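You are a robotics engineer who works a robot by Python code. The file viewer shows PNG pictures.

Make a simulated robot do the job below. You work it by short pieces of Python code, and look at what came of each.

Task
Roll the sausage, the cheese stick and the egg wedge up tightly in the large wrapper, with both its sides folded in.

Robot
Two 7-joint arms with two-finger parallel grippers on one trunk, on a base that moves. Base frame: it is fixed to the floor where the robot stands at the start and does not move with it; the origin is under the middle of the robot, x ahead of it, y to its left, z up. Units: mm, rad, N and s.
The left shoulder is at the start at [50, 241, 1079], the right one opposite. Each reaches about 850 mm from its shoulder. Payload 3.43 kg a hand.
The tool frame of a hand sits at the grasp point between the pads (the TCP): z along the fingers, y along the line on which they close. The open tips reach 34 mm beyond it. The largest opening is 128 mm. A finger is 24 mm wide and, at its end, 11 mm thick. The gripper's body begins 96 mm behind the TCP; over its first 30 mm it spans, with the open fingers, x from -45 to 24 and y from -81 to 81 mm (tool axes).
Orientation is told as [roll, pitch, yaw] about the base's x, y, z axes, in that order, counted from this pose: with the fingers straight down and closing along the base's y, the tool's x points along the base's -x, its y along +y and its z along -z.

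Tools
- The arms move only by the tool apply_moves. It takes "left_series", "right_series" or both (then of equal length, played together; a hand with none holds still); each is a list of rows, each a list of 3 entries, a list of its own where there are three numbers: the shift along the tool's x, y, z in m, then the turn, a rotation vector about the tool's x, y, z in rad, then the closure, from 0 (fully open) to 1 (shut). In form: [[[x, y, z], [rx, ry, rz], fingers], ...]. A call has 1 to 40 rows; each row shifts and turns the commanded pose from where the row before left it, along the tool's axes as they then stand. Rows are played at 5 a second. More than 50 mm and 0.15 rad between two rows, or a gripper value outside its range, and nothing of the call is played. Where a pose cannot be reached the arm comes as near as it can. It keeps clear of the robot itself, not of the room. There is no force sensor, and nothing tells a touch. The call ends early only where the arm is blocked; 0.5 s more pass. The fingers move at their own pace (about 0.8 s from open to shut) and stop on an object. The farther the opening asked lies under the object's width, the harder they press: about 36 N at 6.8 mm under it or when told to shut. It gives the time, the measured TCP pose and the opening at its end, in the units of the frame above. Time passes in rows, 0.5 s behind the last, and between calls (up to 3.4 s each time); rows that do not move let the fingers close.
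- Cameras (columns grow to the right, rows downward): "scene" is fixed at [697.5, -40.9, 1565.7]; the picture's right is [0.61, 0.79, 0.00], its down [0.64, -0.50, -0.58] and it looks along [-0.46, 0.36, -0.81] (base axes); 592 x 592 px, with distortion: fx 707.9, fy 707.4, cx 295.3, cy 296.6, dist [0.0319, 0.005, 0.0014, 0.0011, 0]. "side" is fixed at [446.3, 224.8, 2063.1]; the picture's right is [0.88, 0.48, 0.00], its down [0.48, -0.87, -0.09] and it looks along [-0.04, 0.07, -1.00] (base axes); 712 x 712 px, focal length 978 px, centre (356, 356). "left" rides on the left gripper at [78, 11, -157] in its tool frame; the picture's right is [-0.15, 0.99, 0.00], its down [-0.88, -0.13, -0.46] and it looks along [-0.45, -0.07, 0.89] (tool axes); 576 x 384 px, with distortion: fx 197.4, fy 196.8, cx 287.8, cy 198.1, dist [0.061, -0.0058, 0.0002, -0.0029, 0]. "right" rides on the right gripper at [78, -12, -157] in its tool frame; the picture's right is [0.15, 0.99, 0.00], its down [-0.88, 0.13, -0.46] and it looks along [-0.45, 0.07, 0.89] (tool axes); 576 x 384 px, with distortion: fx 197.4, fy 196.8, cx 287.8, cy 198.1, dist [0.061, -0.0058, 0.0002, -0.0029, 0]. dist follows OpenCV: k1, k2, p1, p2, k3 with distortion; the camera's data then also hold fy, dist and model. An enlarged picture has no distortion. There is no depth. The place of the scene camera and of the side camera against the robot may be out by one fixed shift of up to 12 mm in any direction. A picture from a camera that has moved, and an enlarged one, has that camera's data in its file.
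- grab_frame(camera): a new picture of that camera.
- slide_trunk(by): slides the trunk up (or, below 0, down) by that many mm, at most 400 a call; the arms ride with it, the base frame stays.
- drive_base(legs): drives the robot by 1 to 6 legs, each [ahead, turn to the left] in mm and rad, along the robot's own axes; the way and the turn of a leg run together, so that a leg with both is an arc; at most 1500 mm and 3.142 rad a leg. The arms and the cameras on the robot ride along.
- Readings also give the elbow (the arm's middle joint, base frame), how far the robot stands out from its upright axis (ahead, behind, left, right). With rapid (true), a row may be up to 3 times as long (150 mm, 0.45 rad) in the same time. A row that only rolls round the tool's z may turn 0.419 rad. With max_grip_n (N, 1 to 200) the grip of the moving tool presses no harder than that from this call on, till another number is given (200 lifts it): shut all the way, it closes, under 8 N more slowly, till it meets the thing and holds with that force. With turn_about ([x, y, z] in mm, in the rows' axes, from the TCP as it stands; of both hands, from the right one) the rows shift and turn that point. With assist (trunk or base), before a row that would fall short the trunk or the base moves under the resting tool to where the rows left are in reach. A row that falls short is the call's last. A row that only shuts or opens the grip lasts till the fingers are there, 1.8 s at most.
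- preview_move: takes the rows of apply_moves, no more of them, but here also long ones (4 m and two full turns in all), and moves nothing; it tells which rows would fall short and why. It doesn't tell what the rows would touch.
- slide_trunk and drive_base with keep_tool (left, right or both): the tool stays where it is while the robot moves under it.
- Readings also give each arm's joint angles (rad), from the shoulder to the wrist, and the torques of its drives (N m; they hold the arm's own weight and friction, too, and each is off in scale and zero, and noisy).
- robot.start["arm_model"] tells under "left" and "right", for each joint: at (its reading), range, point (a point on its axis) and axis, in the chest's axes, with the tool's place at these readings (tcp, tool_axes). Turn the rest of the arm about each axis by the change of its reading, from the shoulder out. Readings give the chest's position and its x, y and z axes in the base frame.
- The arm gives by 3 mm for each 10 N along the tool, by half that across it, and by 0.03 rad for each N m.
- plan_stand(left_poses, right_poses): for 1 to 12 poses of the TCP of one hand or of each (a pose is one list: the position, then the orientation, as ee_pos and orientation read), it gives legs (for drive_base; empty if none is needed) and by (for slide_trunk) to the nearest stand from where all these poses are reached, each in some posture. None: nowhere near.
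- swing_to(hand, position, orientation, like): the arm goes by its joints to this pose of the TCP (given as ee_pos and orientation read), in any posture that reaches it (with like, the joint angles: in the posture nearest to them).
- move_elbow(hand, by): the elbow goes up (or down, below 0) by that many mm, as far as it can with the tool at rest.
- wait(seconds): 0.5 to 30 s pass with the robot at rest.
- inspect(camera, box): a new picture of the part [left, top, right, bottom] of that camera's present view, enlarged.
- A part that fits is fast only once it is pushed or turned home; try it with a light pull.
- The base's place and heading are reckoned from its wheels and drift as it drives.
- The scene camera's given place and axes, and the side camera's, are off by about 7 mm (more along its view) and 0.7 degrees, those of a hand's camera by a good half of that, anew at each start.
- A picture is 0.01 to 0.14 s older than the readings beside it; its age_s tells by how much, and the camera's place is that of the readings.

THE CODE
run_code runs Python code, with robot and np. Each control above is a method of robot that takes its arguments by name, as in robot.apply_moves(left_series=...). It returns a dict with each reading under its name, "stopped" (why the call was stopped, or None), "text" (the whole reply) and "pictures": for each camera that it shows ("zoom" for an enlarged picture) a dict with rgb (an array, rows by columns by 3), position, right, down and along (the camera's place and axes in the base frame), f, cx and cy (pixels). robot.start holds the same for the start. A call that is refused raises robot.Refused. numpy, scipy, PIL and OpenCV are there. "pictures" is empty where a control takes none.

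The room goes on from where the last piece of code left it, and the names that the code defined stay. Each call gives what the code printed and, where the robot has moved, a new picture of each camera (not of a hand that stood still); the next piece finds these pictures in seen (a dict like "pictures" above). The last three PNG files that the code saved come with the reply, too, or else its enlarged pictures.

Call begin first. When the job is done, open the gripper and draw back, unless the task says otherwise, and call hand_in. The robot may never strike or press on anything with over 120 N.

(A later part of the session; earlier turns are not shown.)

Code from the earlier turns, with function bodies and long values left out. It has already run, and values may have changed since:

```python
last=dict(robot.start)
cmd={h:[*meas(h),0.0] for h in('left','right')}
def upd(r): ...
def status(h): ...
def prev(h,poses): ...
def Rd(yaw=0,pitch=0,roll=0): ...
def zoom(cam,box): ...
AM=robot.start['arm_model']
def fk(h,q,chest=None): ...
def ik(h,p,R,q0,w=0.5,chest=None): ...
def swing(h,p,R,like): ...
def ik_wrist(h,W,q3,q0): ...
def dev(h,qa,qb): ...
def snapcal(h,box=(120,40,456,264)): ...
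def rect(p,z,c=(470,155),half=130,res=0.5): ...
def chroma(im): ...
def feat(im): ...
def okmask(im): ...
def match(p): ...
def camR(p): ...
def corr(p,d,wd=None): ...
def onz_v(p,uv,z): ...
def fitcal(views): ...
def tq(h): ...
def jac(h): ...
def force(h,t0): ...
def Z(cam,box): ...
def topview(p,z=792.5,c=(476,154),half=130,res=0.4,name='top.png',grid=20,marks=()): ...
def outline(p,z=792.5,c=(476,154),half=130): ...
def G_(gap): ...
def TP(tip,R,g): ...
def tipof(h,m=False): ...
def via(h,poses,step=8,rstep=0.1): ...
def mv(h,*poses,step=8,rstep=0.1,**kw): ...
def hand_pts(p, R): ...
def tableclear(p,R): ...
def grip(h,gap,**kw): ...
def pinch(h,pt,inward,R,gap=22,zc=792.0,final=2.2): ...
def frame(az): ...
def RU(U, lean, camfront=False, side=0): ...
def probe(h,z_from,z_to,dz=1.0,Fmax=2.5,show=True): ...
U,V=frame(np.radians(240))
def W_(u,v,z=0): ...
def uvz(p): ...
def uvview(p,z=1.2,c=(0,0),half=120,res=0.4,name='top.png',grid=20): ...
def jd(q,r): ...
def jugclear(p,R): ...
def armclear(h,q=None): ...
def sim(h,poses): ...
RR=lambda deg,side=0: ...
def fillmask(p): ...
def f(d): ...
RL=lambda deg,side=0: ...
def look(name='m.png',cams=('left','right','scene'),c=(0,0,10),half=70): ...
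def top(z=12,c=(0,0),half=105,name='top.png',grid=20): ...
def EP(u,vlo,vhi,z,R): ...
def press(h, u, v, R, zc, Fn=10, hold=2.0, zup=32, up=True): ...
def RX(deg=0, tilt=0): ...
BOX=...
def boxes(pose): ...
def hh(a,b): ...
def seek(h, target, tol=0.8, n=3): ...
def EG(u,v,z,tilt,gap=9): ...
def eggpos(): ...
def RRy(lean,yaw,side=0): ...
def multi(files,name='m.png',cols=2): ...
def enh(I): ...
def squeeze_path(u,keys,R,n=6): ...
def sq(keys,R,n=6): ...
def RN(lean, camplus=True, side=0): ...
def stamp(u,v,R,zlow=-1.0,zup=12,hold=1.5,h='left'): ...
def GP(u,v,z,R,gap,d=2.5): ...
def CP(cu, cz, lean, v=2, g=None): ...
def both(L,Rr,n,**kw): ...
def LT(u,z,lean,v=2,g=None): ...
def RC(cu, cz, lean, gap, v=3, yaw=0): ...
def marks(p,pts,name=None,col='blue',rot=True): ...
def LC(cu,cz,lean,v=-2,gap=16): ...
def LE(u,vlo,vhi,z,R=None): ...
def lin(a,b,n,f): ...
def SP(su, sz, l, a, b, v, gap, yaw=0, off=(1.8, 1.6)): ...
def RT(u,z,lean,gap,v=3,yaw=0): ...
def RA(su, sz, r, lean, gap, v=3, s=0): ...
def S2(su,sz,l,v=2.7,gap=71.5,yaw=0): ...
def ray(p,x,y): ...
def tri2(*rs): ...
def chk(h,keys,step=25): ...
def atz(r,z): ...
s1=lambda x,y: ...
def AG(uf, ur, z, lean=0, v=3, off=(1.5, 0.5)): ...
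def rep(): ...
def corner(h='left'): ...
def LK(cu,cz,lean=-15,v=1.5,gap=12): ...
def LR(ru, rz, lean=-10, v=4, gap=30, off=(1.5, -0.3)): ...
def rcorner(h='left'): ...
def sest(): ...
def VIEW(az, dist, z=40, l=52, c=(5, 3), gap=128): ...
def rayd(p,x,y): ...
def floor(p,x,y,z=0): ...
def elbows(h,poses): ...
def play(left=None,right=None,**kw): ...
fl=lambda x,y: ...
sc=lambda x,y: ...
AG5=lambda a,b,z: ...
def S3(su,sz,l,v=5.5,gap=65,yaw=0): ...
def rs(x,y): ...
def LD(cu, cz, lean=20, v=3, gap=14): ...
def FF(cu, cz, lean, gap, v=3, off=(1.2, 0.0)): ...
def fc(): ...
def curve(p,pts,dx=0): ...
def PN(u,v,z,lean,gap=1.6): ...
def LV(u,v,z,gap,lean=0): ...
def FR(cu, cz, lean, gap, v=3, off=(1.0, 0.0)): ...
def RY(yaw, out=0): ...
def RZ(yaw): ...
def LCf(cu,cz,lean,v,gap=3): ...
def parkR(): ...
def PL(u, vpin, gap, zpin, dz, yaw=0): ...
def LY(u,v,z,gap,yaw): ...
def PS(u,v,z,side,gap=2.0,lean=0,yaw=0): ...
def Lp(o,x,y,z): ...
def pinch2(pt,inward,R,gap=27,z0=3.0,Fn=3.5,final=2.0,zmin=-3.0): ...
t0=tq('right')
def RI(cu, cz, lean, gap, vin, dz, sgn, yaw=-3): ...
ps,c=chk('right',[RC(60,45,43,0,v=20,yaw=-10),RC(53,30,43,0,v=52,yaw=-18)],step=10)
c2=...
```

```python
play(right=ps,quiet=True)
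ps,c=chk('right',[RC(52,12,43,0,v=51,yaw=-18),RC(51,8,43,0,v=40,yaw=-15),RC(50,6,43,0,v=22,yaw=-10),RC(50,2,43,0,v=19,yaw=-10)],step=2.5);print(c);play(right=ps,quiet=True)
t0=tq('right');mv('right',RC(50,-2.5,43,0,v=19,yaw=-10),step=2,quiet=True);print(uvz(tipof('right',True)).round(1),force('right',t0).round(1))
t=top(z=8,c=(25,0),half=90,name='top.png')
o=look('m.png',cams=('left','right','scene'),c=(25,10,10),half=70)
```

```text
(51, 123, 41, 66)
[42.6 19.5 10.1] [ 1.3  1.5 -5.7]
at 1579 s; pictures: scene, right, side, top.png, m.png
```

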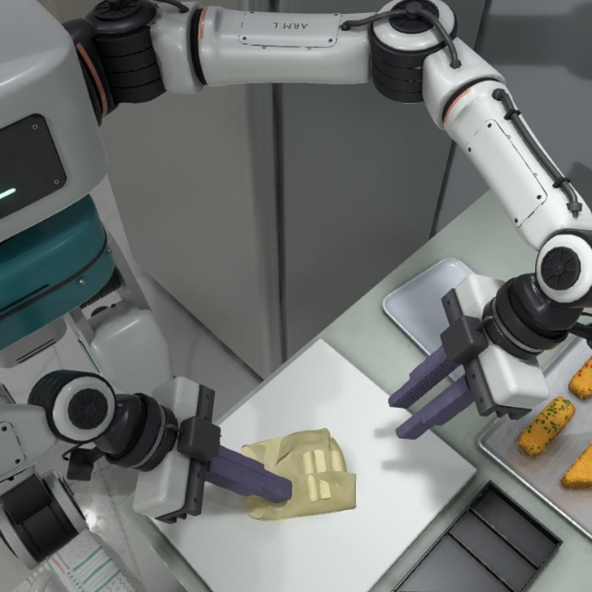

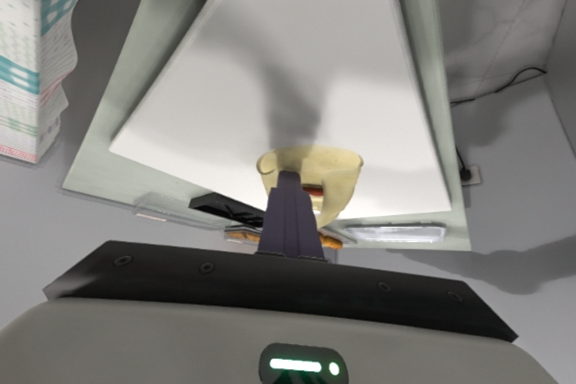

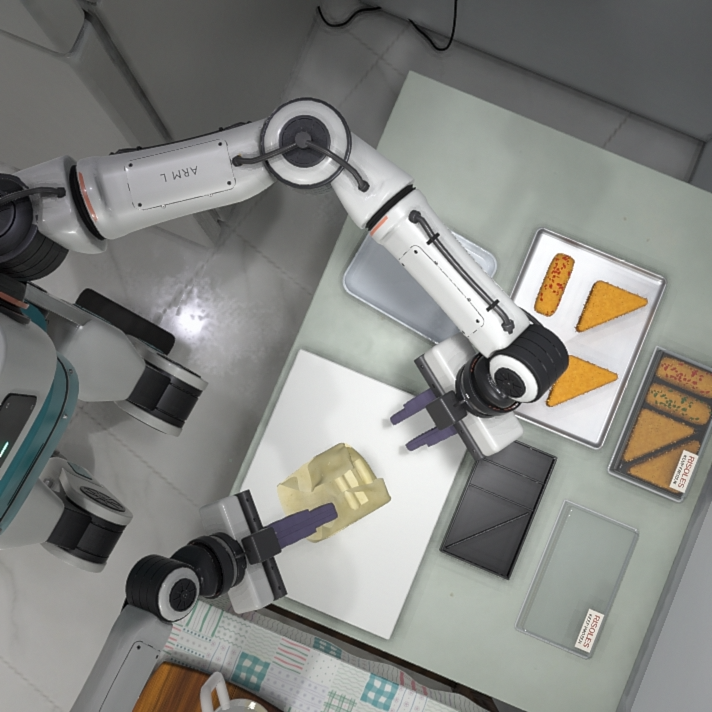

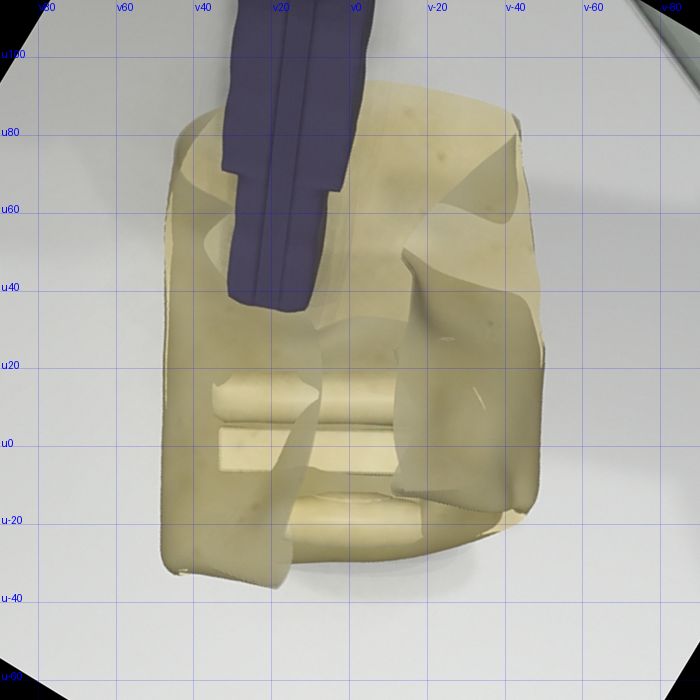

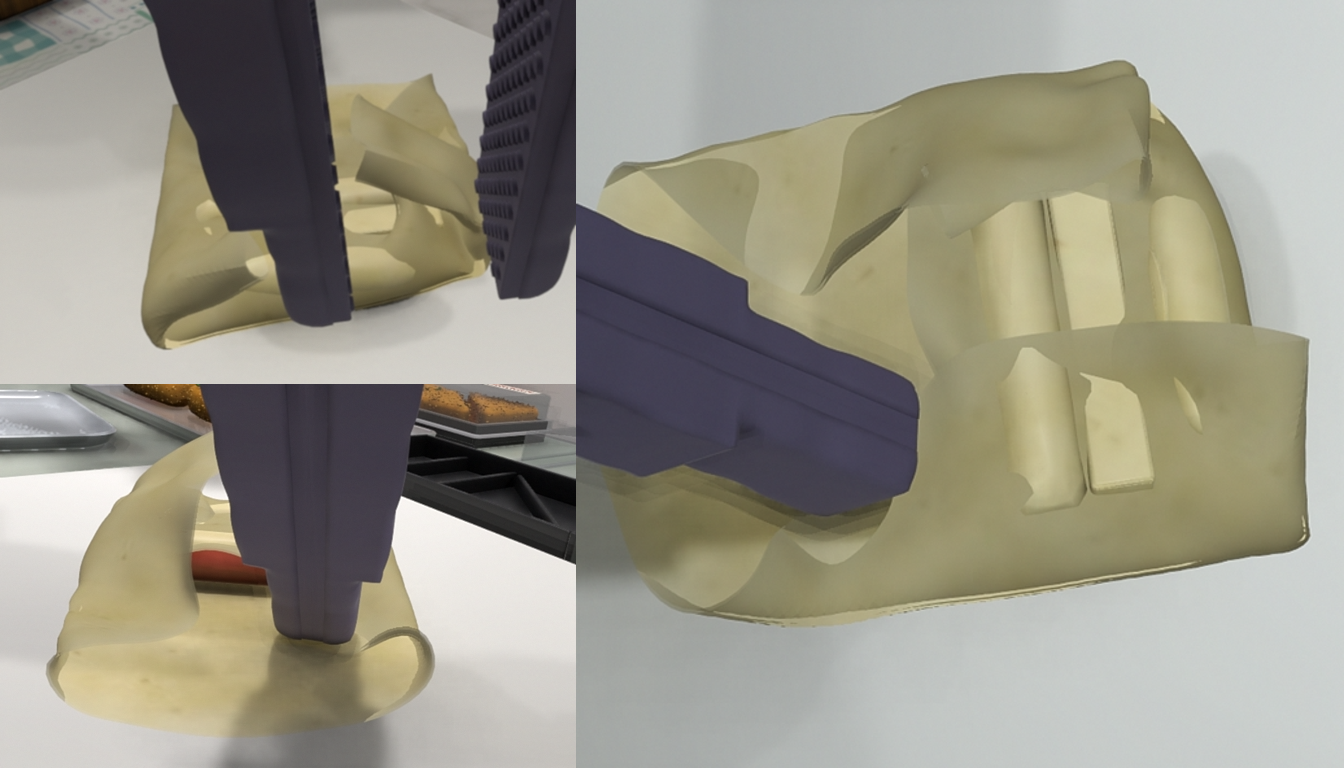

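```python
def creaseB(u,vend=38,gap=3,zlow=-4):
    ps,c=chk('right',[RC(u,24,43,gap,v=50,yaw=-16),RC(u,12,43,gap,v=51,yaw=-16),RC(u,7,43,gap,v=vend+3,yaw=-14),RC(u,3,43,gap,v=vend,yaw=-14)],step=4);assert c[0]>15 and c[1]>8 and c[2]>12,c
    play(right=ps,quiet=True);t0=tq('right');mv('right',RC(u,zlow,43,gap,v=vend,yaw=-14),step=2,quiet=True);print(uvz(tipof('right',True)).round(1),force('right',t0).round(1));upd(robot.wait(seconds=1.0))
mv('right',RC(51,24,43,3,v=21,yaw=-10),step=4,quiet=True)
creaseB(46)
o=look('m0.png',cams=('left','right'),c=(46,35,5),half=45)
mv('right',RC(48,22,43,3,v=38,yaw=-14),step=4,quiet=True)
creaseB(66,vend=37)
mv('right',RC(68,30,43,3,v=37,yaw=-14),step=4,quiet=True)
ps,c=chk('right',[RC(100,40,50,20,v=0,yaw=-6)],step=10);print(c);play(right=ps,quiet=True)
t=top(z=8,c=(25,0),half=90,name='top.png')
o=look('m.png',cams=('left','right','scene'),c=(25,5,10),half=70)
```

```text
[37.8 38.8 11.1] [ 2.7  2.  -9.2]
[58.9 36.8 11.1] [-1.8 -2.4 -6.7]
(69, 136, 26, 81)
at 1597 s; pictures: scene, right, side, m0.png, top.png, m.png
```

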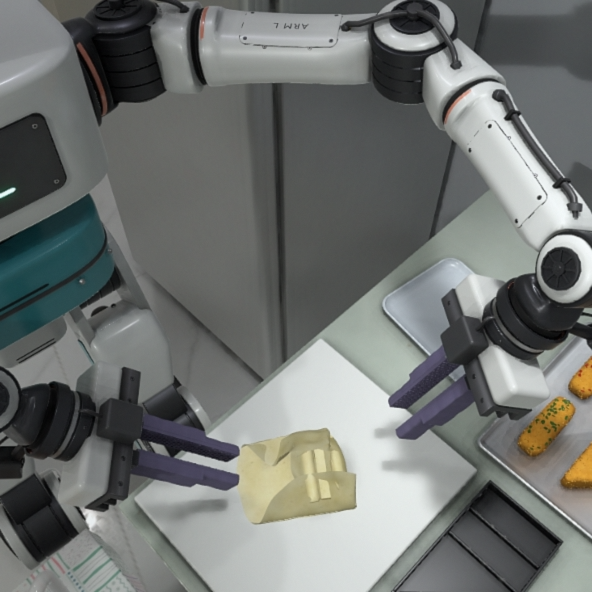

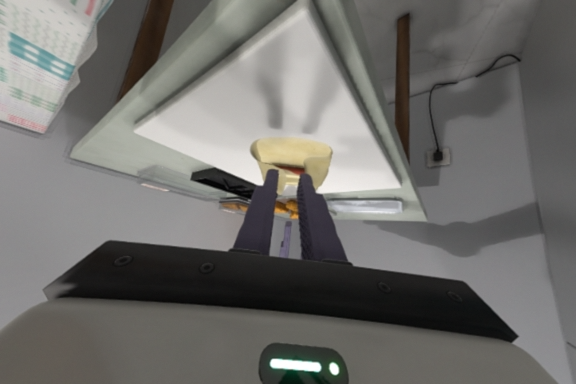

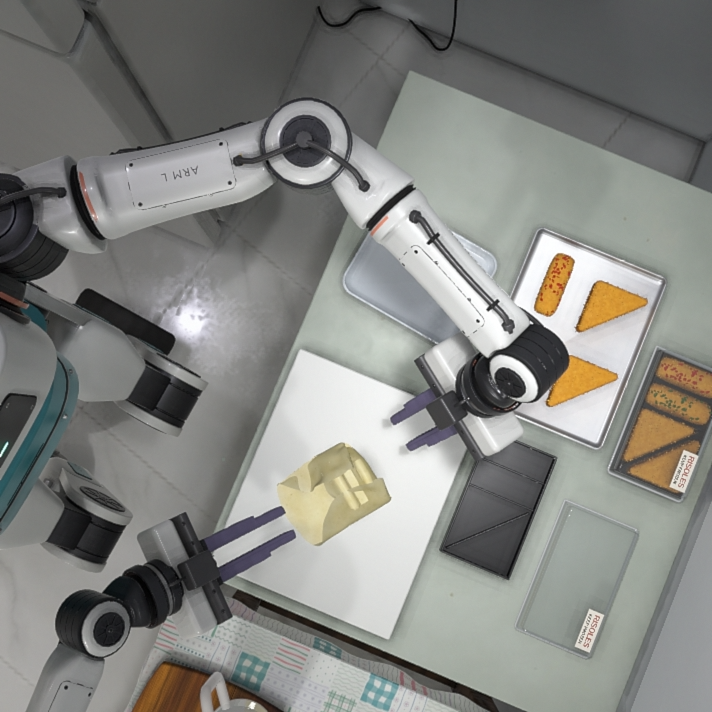

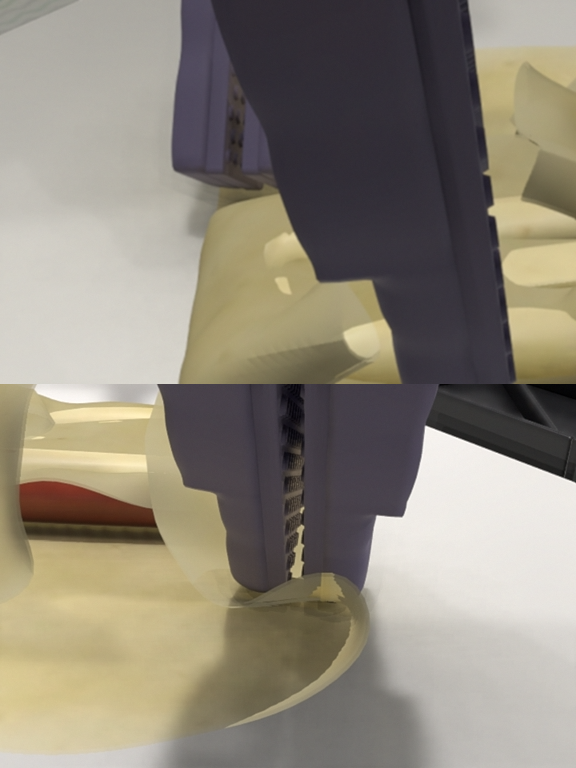

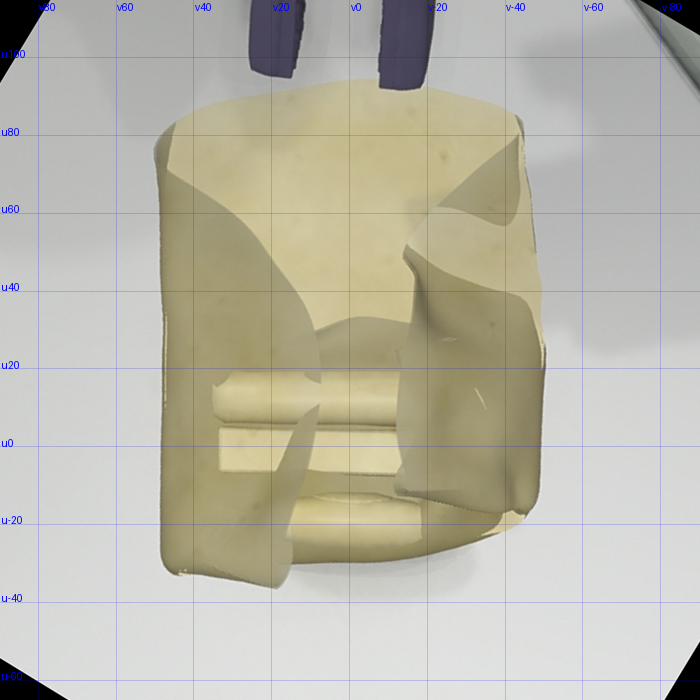

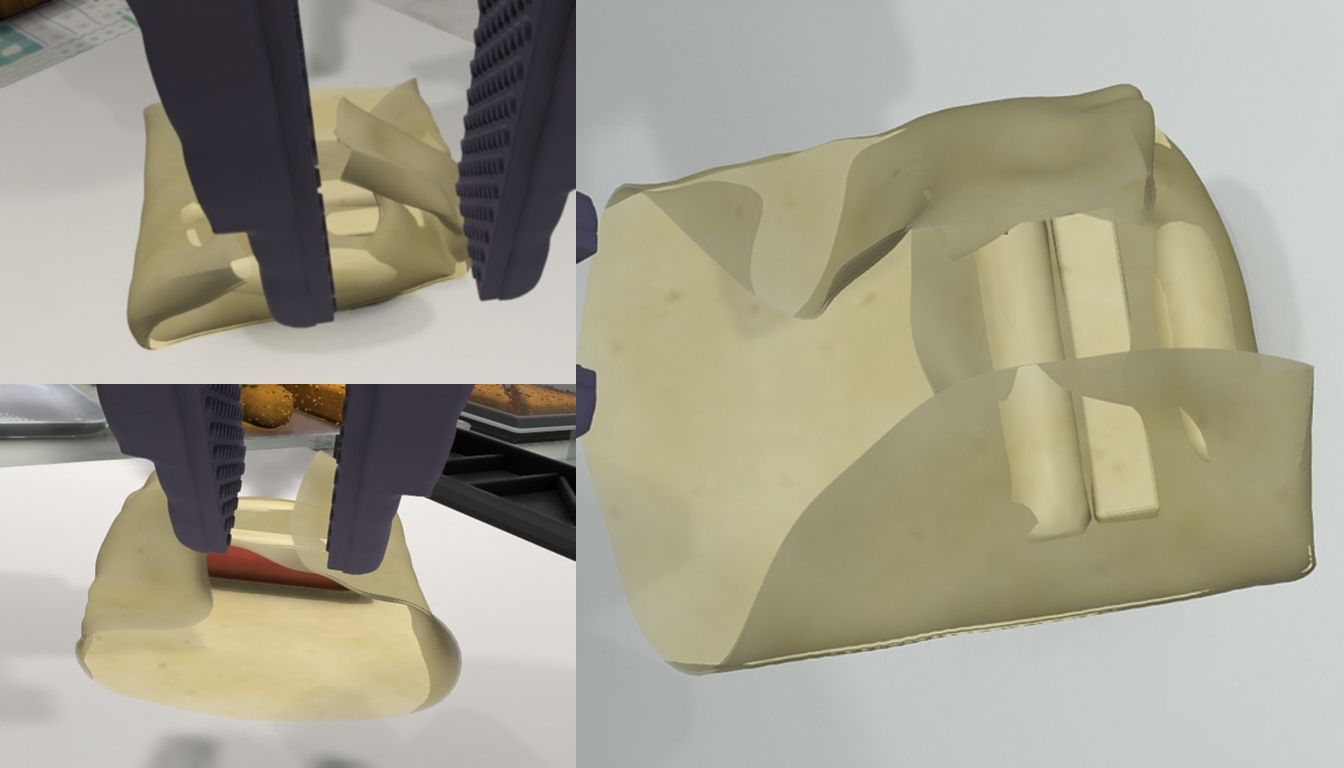

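```python
def reach(h,p,R,q0):
    q,e,el=ik(h,p,R,np.array(q0));return q,e,el
def test(h,keys,step=25):
    ps=via(h,keys,step=step,rstep=0.14);o_='left' if h=='right' else 'right'
    q=np.array(last[h+'_joint angles']);out=[]
    for p,R,g in ps:
        q,e,el=ik(h,p,R,q);out.append((round(np.degrees(np.arcsin(-(R[:,2]@U)))),round(e,1),round(armclear(h,q)),round(jugclear(p,R)),round(tableclear(p,R)),tuple(el.round(0))))
    return ps,out
def AXP(su,sz,lean,gap,v=-2,cam=False,yaw=0): return TP(W_(su,v,sz),RZ(yaw)@RN(lean,cam),G_(gap))
ps,out=test('right',[AXP(60,90,35,50),AXP(0,60,0,50),AXP(-4,8,-12,50),AXP(0,25,30,50),AXP(5,34,68,50)])
for r in out: print(r)
print(prev('right',ps[:40]))
print(BOX)
```

```text
(48, 0.0, 87, 37, 90, (np.float64(337.0), np.float64(-359.0), np.float64(1088.0)))
(47, 0.0, 88, 44, 100, (np.float64(340.0), np.float64(-353.0), np.float64(1087.0)))
(45, 0.0, 88, 49, 109, (np.float64(342.0), np.float64(-348.0), np.float64(1085.0)))
(44, 0.0, 88, 47, 110, (np.float64(344.0), np.float64(-342.0), np.float64(1084.0)))
(42, 0.0, 88, 46, 112, (np.float64(346.0), np.float64(-337.0), np.float64(1082.0)))
(41, 0.0, 88, 46, 116, (np.float64(347.0), np.float64(-332.0), np.float64(1080.0)))
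(39, 0.0, 87, 47, 120, (np.float64(348.0), np.float64(-327.0), np.float64(1079.0)))
(38, 0.0, 86, 49, 125, (np.float64(350.0), np.float64(-322.0), np.float64(1077.0)))
(37, 0.0, 84, 52, 131, (np.float64(351.0), np.float64(-318.0), np.float64(1075.0)))
(36, 0.0, 81, 57, 137, (np.float64(352.0), np.float64(-314.0), np.float64(1073.0)))
(35, 0.0, 78, 63, 145, (np.float64(352.0), np.float64(-311.0), np.float64(1071.0)))
(28, 0.0, 72, 79, 156, (np.float64(359.0), np.float64(-275.0), np.float64(1082.0)))
(21, 0.0, 72, 101, 165, (np.float64(360.0), np.float64(-236.0), np.float64(1090.0)))
(14, 0.0, 78, 125, 174, (np.float64(357.0), np.float64(-194.0), np.float64(1095.0)))
(7, 0.0, 92, 148, 180, (np.float64(345.0), np.float64(-145.0), np.float64(1099.0)))
(0, 12.9, 110, 174, 185, (np.float64(329.0), np.float64(-108.0), np.float64(1108.0)))
(-4, 28.3, 99, 182, 162, (np.float64(330.0), np.float64(-108.0), np.float64(1096.0)))
(-8, 44.0, 88, 192, 138, (np.float64(330.0), np.float64(-108.0), np.float64(1085.0)))
(-12, 59.8, 78, 202, 113, (np.float64(330.0), np.float64(-108.0), np.float64(1073.0)))
(-5, 33.4, 81, 185, 128, (np.float64(330.0), np.float64(-108.0), np.float64(1075.0)))
(2, 7.0, 82, 169, 136, (np.float64(330.0), np.float64(-108.0), np.float64(1077.0)))
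(9, 0.0, 70, 150, 127, (np.float64(344.0), np.float64(-140.0), np.float64(1075.0)))
(16, 0.0, 57, 130, 117, (np.float64(354.0), np.float64(-178.0), np.float64(1069.0)))
(23, 0.0, 45, 113, 105, (np.float64(358.0), np.float64(-211.0), np.float64(1061.0)))
(30, 0.0, 38, 99, 92, (np.float64(359.0), np.float64(-240.0), np.float64(1050.0)))
(38, 0.0, 34, 87, 75, (np.float64(356.0), np.float64(-268.0), np.float64(1033.0)))
(45, 0.0, 32, 69, 58, (np.float64(348.0), np.float64(-293.0), np.float64(1011.0)))
(53, 0.0, 27, 50, 39, (np.float64(335.0), np.float64(-314.0), np.float64(983.0)))
(60, 0.0, 31, 41, 21, (np.float64(317.0), np.float64(-331.0), np.float64(951.0)))
(68, 0.0, 40, 39, 3, (np.float64(293.0), np.float64(-343.0), np.float64(917.0)))
right hand would fall short: row 16, 17, 18, 19 (row 16: the arm would meet the robot's body; short by 12.0 mm and 0.087 rad; another posture of the arm reaches the last pose; with assist the robot looks for a place from which the rows are in reach)
[((-12, -1, -96), (12, 1, 34), 'f'), ((-45, -81, -165), (24, 81, -96), 'b'), ((-98, -26, -160), (-45, 26, -102), 'k'), ((55, -32, -190), (105, 32, -138), 'c'), ((-50, -50, -300), (50, 50, -165), 'w')]
at 1597 s; pictures: scene, side
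```

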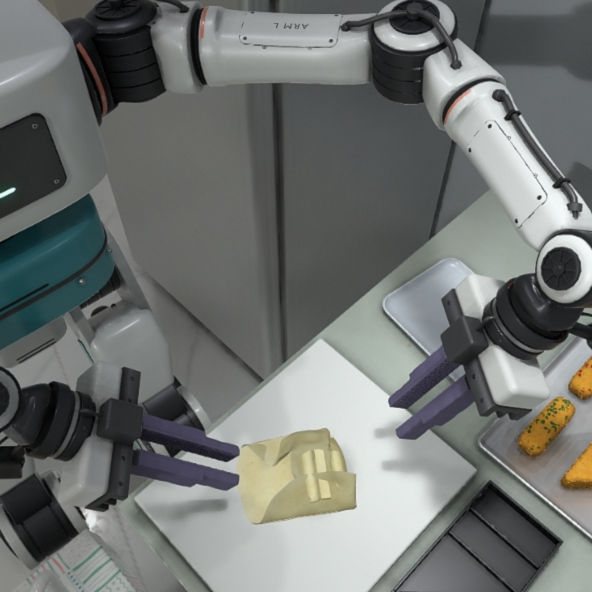

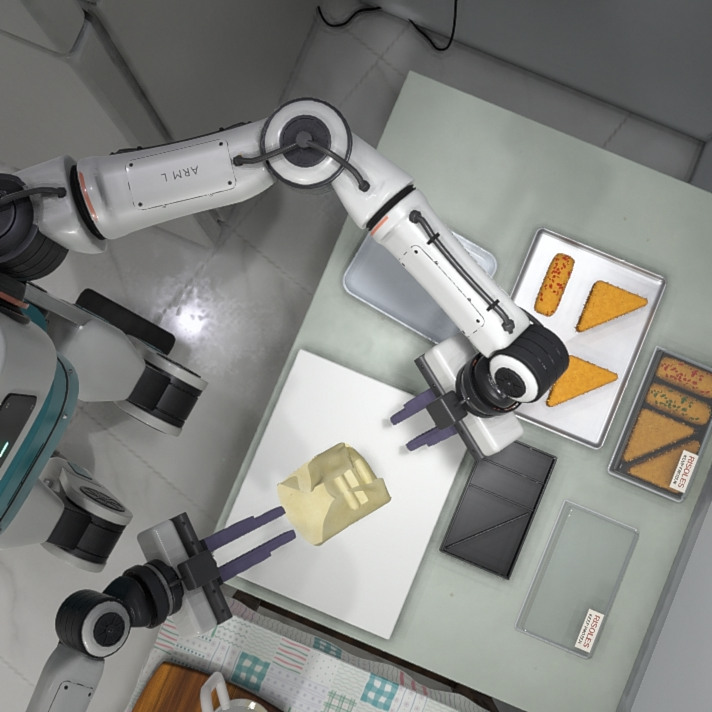

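```python
o=look('m.png',c=(10,0,10),half=80)
_=top(z=14,c=(20,0),half=100,name='top.png',grid=20)
print(uvz(tipof('left')),uvz(tipof('right')))
print(last['left_joint angles'],last['right_joint angles'])
print({k:v for k,v in last.items() if k not in('pictures','text')})
```

```text
74 times; it has an f, cx and cy of its own': '', '3.97 times; it has an f, cx and cy of its own': '', '3.84 times; it has an f, cx and cy of its own': '', '5.11 times; it has an f, cx and cy of its own': '', '3.86 times; it has an f, cx and cy of its own': '', '3.46 times; it has an f, cx and cy of its own': '', '3.02 times; it has an f, cx and cy of its own': '', '5.20 times; it has an f, cx and cy of its own': '', '4.39 times; it has an f, cx and cy of its own': '', '3.89 times; it has an f, cx and cy of its own': '', '6.02 times; it has an f, cx and cy of its own': '', '3.82 times; it has an f, cx and cy of its own': '', '5.82 times; it has an f, cx and cy of its own': '', '3.43 times; it has an f, cx and cy of its own': '', '3.39 times; it has an f, cx and cy of its own': '', '2.81 times; it has an f, cx and cy of its own': '', '4.99 times; it has an f, cx and cy of its own': '', '4.57 times; it has an f, cx and cy of its own': '', '6.51 times; it has an f, cx and cy of its own': '', '4.31 times; it has an f, cx and cy of its own': '', '4.92 times; it has an f, cx and cy of its own': '', '4.69 times; it has an f, cx and cy of its own': '', '4.75 times; it has an f, cx and cy of its own': '', '5.48 times; it has an f, cx and cy of its own': '', '6.12 times; it has an f, cx and cy of its own': '', '4.93 times; it has an f, cx and cy of its own': '', '5.16 times; it has an f, cx and cy of its own': '', '4.09 times; it has an f, cx and cy of its own': '', '4.32 times; it has an f, cx and cy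 of its own': '', '5.49 times; it has an f, cx and cy of its own': '', '4.12 times; it has an f, cx and cy of its own': '', '5.51 times; it has an f, cx and cy of its own': '', '4.18 times; it has an f, cx and cy of its own': '', '3.92 times; it has an f, cx and cy of its own': '', '5.92 times; it has an f, cx and cy of its own': '', '5.72 times; it has an f, cx and cy of its own': '', '4.72 times; it has an f, cx and cy of its own': '', '5.30 times; it has an f, cx and cy of its own': '', '5.35 times; it has an f, cx and cy of its own': '', '5.70 times; it has an f, cx and cy of its own': '', '4.91 times; it has an f, cx and cy of its own': '', '5.18 times; it has an f, cx and cy of its own': '', '4.20 times; it has an f, cx and cy of its own': '', '4.22 times; it has an f, cx and cy of its own': '', '5.37 times; it has an f, cx and cy of its own': '', '5.03 times; it has an f, cx and cy of its own': '', '6.05 times; it has an f, cx and cy of its own': '', '4.27 times; it has an f, cx and cy of its own': '', '8.07 times; it has an f, cx and cy of its own': '', '11.72 times; it has an f, cx and cy of its own': '', '5.99 times; it has an f, cx and cy of its own': '', '4.52 times; it has an f, cx and cy of its own': '', '6.01 times; it has an f, cx and cy of its own': '', '6.34 times; it has an f, cx and cy of its own': '', '3.41 times; it has an f, cx and cy of its own': '', '4.48 times; it has an f, cx and cy of its own': '', '4.77 times; it has an f, cx and cy of its own': '', '5.54 times; it has an f, cx and cy of its own': '', '4.10 times; it has an f, cx and cy of its own': '', '4.06 times; it has an f, cx and cy of its own': '', '9.30 times; it has an f, cx and cy of its own': '', '5.26 times; it has an f, cx and cy of its own': '', '6.50 times; it has an f, cx and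 cy of its own': '', '3.67 times; it has an f, cx and cy of its own': '', '5.34 times; it has an f, cx and cy of its own': '', '3.70 times; it has an f, cx and cy of its own': '', '4.68 times; it has an f, cx and cy of its own': '', '6.85 times; it has an f, cx and cy of its own': '', '3.47 times; it has an f, cx and cy of its own': '', '4.85 times; it has an f, cx and cy of its own': '', '7.51 times; it has an f, cx and cy of its own': '', '4.47 times; it has an f, cx and cy of its own': '', '7.67 times; it has an f, cx and cy of its own': '', '3.07 times; it has an f, cx and cy of its own': '', '10.08 times; it has an f, cx and cy of its own': '', '3.05 times; it has an f, cx and cy of its own': '', '4.62 times; it has an f, cx and cy of its own': '', '5.32 times; it has an f, cx and cy of its own': '', '7.22 times; it has an f, cx and cy of its own': '', '4.53 times; it has an f, cx and cy of its own': '', 'stopped in row 21 (left hand)': 'the arm was blocked; the commanded pose is now the measured one', '8.01 times; it has an f, cx and cy of its own': '', '3.94 times; it has an f, cx and cy of its own': '', '4.63 times; it has an f, cx and cy of its own': '', '4.86 times; it has an f, cx and cy of its own': '', '5.02 times; it has an f, cx and cy of its own': '', '4.98 times; it has an f, cx and cy of its own': '', '11.63 times; it has an f, cx and cy of its own': '', '5.88 times; it has an f, cx and cy of its own': '', '4.15 times; it has an f, cx and cy of its own': '', '2.90 times; it has an f, cx and cy of its own': '', '3.71 times; it has an f, cx and cy of its own': '', '4.11 times; it has an f, cx and cy of its own': '', '4.02 times; it has an f, cx and cy of its own': '', '5.44 times; it has an f, cx and cy of its own': '', '2.52 times; it has an f, cx and cy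 of its own': '', '2.64 times; it has an f, cx and cy of its own': '', '3.87 times; it has an f, cx and cy of its own': '', '3.69 times; it has an f, cx and cy of its own': '', '2.97 times; it has an f, cx and cy of its own': '', '2.54 times; it has an f, cx and cy of its own': '', '2.37 times; it has an f, cx and cy of its own': '', '2.26 times; it has an f, cx and cy of its own': '', '2.53 times; it has an f, cx and cy of its own': '', '4.03 times; it has an f, cx and cy of its own': '', '2.70 times; it has an f, cx and cy of its own': '', '3.45 times; it has an f, cx and cy of its own': '', '2.71 times; it has an f, cx and cy of its own': '', '2.47 times; it has an f, cx and cy of its own': '', '2.05 times; it has an f, cx and cy of its own': '', '1.97 times; it has an f, cx and cy of its own': '', '3.61 times; it has an f, cx and cy of its own': '', '6.69 times; it has an f, cx and cy of its own': '', '8.26 times; it has an f, cx and cy of its own': '', '5.80 times; it has an f, cx and cy of its own': '', '5.45 times; it has an f, cx and cy of its own': '', '3.85 times; it has an f, cx and cy of its own': '', '5.62 times; it has an f, cx and cy of its own': '', '5.60 times; it has an f, cx and cy of its own': '', '3.59 times; it has an f, cx and cy of its own': '', '6.80 times; it has an f, cx and cy of its own': '', '6.17 times; it has an f, cx and cy of its own': '', '6.07 times; it has an f, cx and cy of its own': '', '3.30 times; it has an f, cx and cy of its own': '', '8.25 times; it has an f, cx and cy of its own': '', '7.32 times; it has an f, cx and cy of its own': '', '7.43 times; it has an f, cx and cy of its own': '', '3.10 times; it has an f, cx and cy of its own': '', '3.36 times; it has an f, cx and cy of its own': '', '9.64 times; it has an f, cx and cy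 of its own': '', '4.64 times; it has an f, cx and cy of its own': '', '8.40 times; it has an f, cx and cy of its own': '', '8.23 times; it has an f, cx and cy of its own': '', '3.00 times; it has an f, cx and cy of its own': '', '8.78 times; it has an f, cx and cy of its own': '', '2.94 times; it has an f, cx and cy of its own': '', '10.15 times; it has an f, cx and cy of its own': '', '9.29 times; it has an f, cx and cy of its own': '', '8.08 times; it has an f, cx and cy of its own': '', '5.76 times; it has an f, cx and cy of its own': '', '14.36 times; it has an f, cx and cy of its own': '', '9.27 times; it has an f, cx and cy of its own': '', '4.19 times; it has an f, cx and cy of its own': '', '10.85 times; it has an f, cx and cy of its own': '', '5.81 times; it has an f, cx and cy of its own': '', '8.61 times; it has an f, cx and cy of its own': '', '4.04 times; it has an f, cx and cy of its own': '', '6.61 times; it has an f, cx and cy of its own': '', '8.91 times; it has an f, cx and cy of its own': '', '5.06 times; it has an f, cx and cy of its own': ''}
at 1597 s; pictures: m.png, top.png
```

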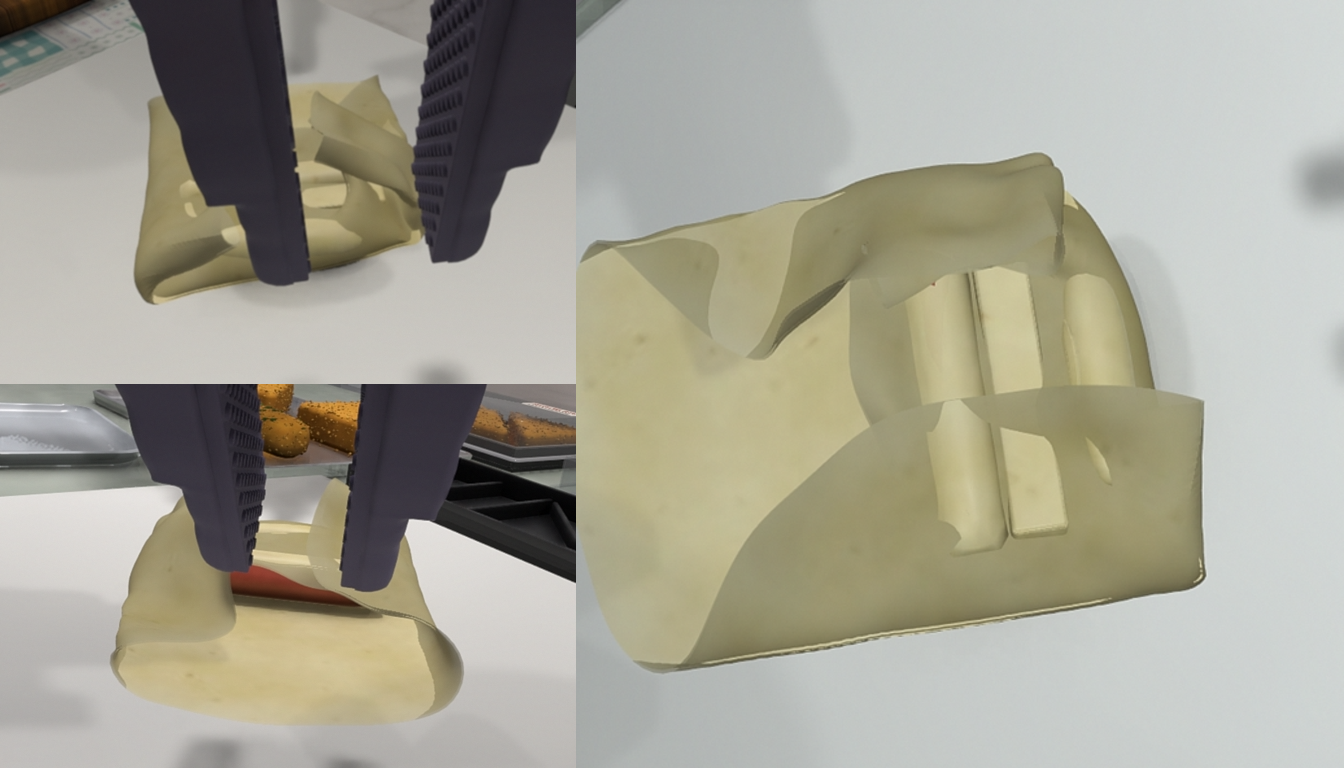

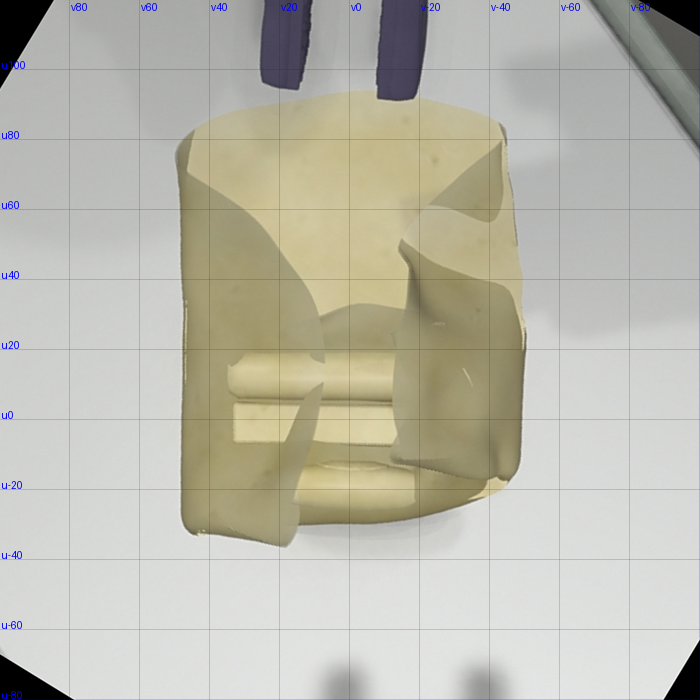

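```python
for k in [k for k in last if 'times; it has' in k or k.startswith('stopped in')]: last.pop(k)
print(uvz(tipof('left')),uvz(tipof('right')))
print(np.round(last['left_joint angles'],2),np.round(last['right_joint angles'],2))
print([j['range'] for j in robot.start['arm_model']['right']['joints']] if 'joints' in robot.start['arm_model']['right'] else robot.start['arm_model']['right'])
```

```text
[-90. -20.  70.] [92.28654868  0.         49.19253332]
[ 1.73  0.8  -1.78  1.16  2.19 -1.61 -1.75] [ 1.62  0.48 -1.87  2.2  -2.53  0.82 -1.92]
{'at': [1.74812, 0.03246, -1.12521, 1.76366, -1.29015, 1.96873, -1.31301], 'range': [[-1.15192, 2.96706], [-0.40143, 2.56563], [-2.56563, 2.56563], [0.03491, 2.51327], [-2.86234, 2.86234], [-2.00713, 2.00713], [-3.00197, 3.00197]], 'point': [[50.0, -176.7, 0.0], [50.0, -241.1, 0.0], [141.5, -244.2, 16.4], [354.0, -233.2, 63.3], [350.6, -144.8, 105.6], [302.7, 37.1, 184.6], [302.7, 37.1, 129.6]], 'axis': [[0.0, -1.0, 0.0], [0.1765, 0.0, -0.9843], [0.9838, -0.0325, 0.1764], [-0.173, -0.4307, 0.8858], [-0.2349, 0.8914, 0.3876], [-0.967, -0.2548, 0.0], [0.0, 0.0, -1.0]], 'slides': [False, False, False, False, False, False, False], 'tcp': [302.7, 37.1, -51.4], 'tool_axes': [[-1.0, 0.0002, 0.0], [0.0002, 1.0, 0.0], [0.0, 0.0, -1.0]]}
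at 1597 s; pictures: none, as the robot has not moved
```

```python
rng=np.random.default_rng(0)
rg=np.array(AM['right']['range'])
def allsol(h,p,R,n=25):
    rg=np.array(AM[h]['range']);S=[]
    for i in range(n):
        q0=rg[:,0]+(rg[:,1]-rg[:,0])*rng.random(7)
        q,e,el=ik(h,p,R,q0,w=0.05)
        if e<1.0: S.append((round(armclear(h,q)),q.round(2),el.round(0)))
    S.sort(key=lambda s:-s[0]);return S
for cam in(False,True):
    for lean in(-10,0,30,62):
        p,R,g=TP(W_(-5,0,5 if lean<20 else 30),RN(lean,cam),G_(46))
        S=allsol('right',p,R,14)
        print(cam,lean,round(jugclear(p,R)),round(tableclear(p,R)),len(S),S[:2])
```

```text
False -10 198 114 0 []
False 0 175 130 0 []
False 30 102 97 7 [(94, array([ 1.79, -0.  , -1.91,  1.51, -1.59,  0.78, -1.04]), array([ 354., -221., 1143.])), (93, array([ 1.79, -0.  , -1.9 ,  1.51, -1.59,  0.79, -1.04]), array([ 354., -222., 1142.]))]
False 62 39 15 13 [(46, array([ 0.46,  0.05, -0.8 ,  1.85,  0.51, -1.03,  1.48]), array([ 200., -243.,  810.])), (46, array([ 0.15, -0.38, -0.43,  1.85,  0.34, -1.26,  0.94]), array([ 112., -118.,  803.]))]
True -10 205 114 0 []
True 0 184 130 0 []
True 30 115 97 9 [(109, array([ 1.93, -0.06, -2.07,  1.51, -1.42,  0.63,  2.09]), array([ 342., -204., 1180.])), (99, array([ 1.84, -0.02, -1.97,  1.51,  1.61, -0.73, -1.04]), array([ 350., -216., 1157.]))]
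True 62 39 15 5 [(46, array([ 0.26, -0.2 , -0.56,  1.85, -2.72,  1.18,  1.16]), array([ 144., -171.,  794.])), (41, array([ 2.01, -0.11, -2.51,  1.85, -0.41, -0.62,  1.13]), array([ 334., -195., 1198.]))]
at 1597 s; pictures: none, as the robot has not moved
```

```python
ps,c=chk('right',[RC(84,12,58,24,v=0,yaw=-6),RC(84,1,58,24,v=0,yaw=-6)]);print(c)
for lean in(-12,0,10,20,30):
    print(lean,round(hh(FF(22,4,lean,50,0),RC(84,1,58,24,v=0,yaw=-6))))
```

```text
(75, 155, 31, 14)
-12 35
0 29
10 24
20 0
30 0
at 1597 s; pictures: none, as the robot has not moved
```

```python
ps,c=chk('left',[PN(-60,-5,70,-10,66),FF(23,45,0,66,0)],step=15);print(c)
play(left=ps,quiet=True,max_grip_n=4)
mv('right',RC(84,14,58,24,v=0,yaw=-6),step=10,quiet=True)
mv('right',RC(84,6,58,24,v=0,yaw=-6),step=3,quiet=True)
t0=tq('right')
for z in(3.5,2.2,1.2,0.4):
    mv('right',RC(84,z,58,24,v=0,yaw=-6),step=2,quiet=True)
    f=force('right',t0);print(z,(uvz(tipof('right',True))-uvz(tipof('right'))).round(1),f.round(1))
fc()
o=look('m.png',c=(15,0,12),half=70)
```

```text
(261, 42, 180, 165)
3.5 [2.1 0.9 0.7] [-0.3  1.  -0.2]
2.2 [1.6 0.7 1. ] [1.1 1.8 0. ]
1.2 [1.3 0.9 1.5] [-0.1  0.9 -0.4]
0.4 [1.9 0.1 1.5] [-1.4 -1.8  0.3]
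lean -0.2 gap 65.9 front [22.5 -2.1 46.8] rear [-43.4  -2.1  46.6]
at 1607 s; pictures: scene, right, left, side, m.png
```

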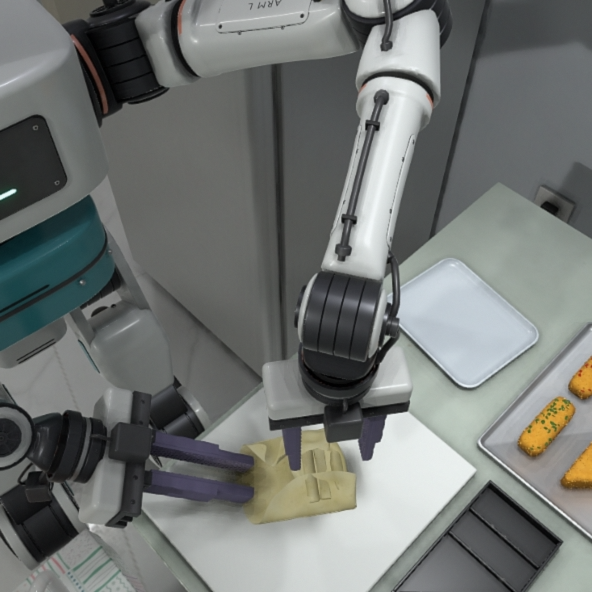

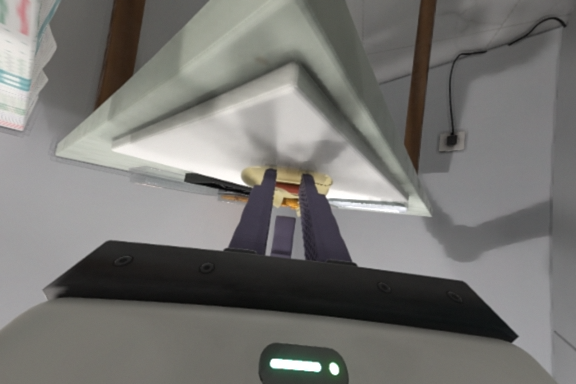

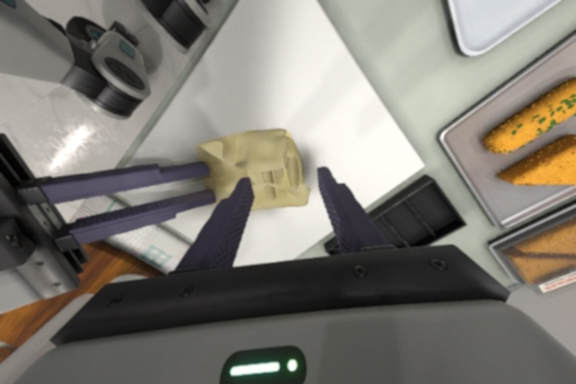

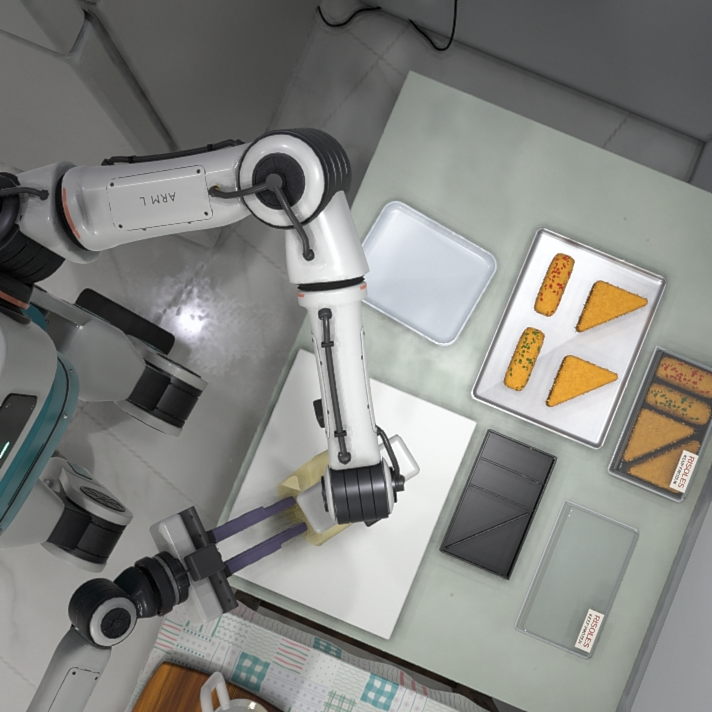

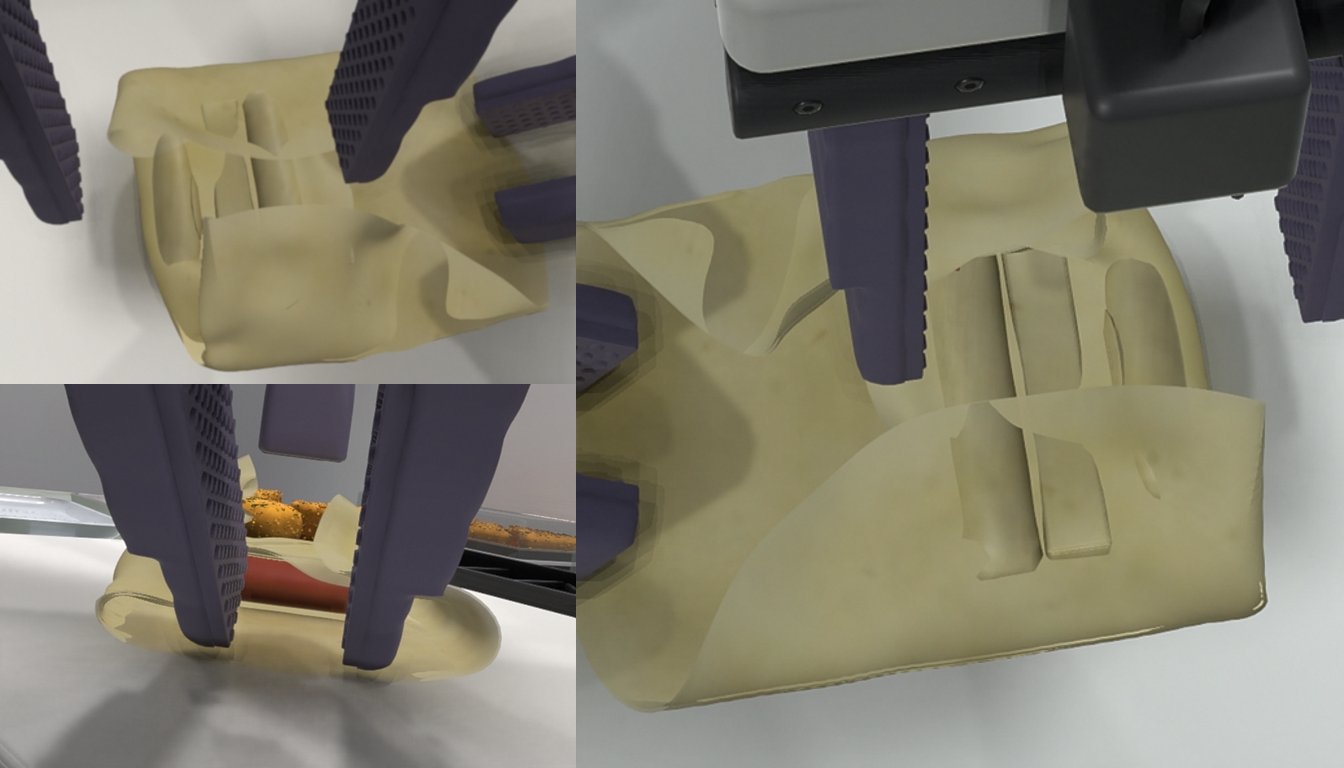

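```python
t0=tq('right')
mv('right',RC(84,-0.8,58,24,v=0,yaw=-6),step=2,quiet=True)
print((uvz(tipof('right',True))-uvz(tipof('right'))).round(1),force('right',t0).round(1))
mv('left',FF(23.5,22,0,66,1),step=6,quiet=True)
mv('left',FF(23.5,12,0,66,1),step=3,quiet=True);fc()
o=look('m.png',c=(10,0,12),half=62)
```

```text
[ 1.9 -0.1  2.7] [ 2.   3.4 -3.1]
lean -0.1 gap 65.9 front [24.1  0.6 13.8] rear [-41.8   0.6  13.8]
at 1610 s; pictures: scene, left, side, m.png
```

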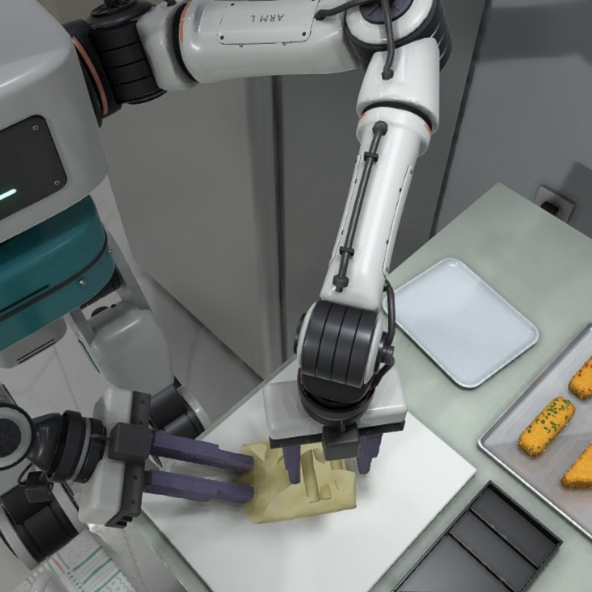

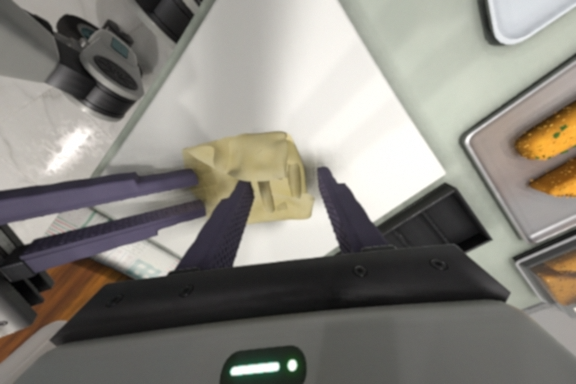

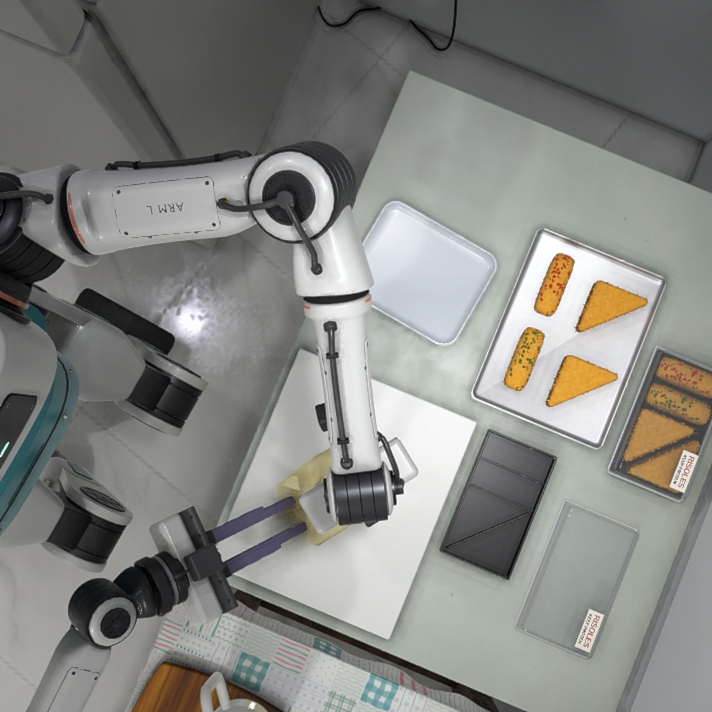

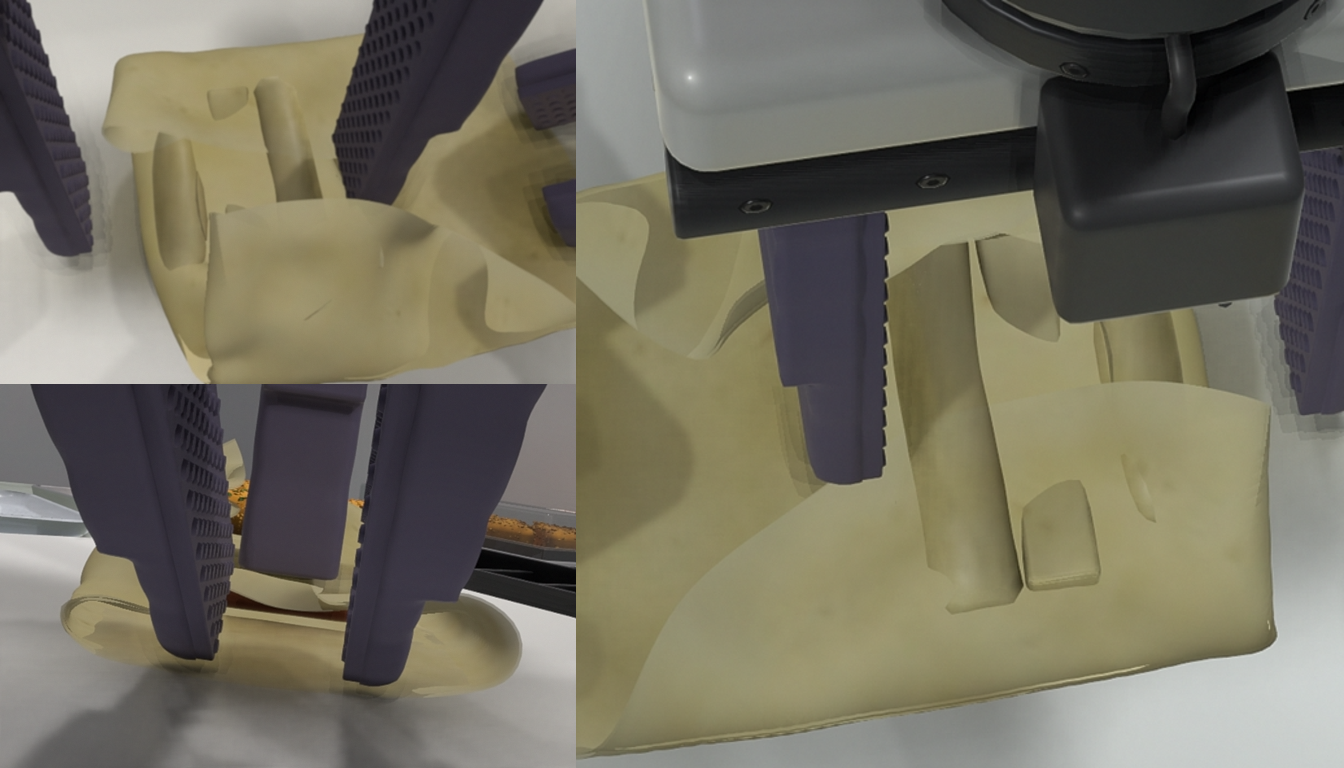

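```python
mv('left',FF(23.5,23,0,66,1),step=4,quiet=True)
mv('left',FF(23.5,23,0,66,-5.5),step=3,quiet=True)
mv('left',FF(23,12,0,66,-5.5),FF(23,6,0,66,-5.5),step=2.5,quiet=True);fc()
o=look('m.png',c=(10,0,12),half=62)
```

```text
lean -0.1 gap 65.9 front [23.4 -5.5  8.7] rear [-42.5  -5.5   8.7]
at 1614 s; pictures: scene, left, side, m.png
```

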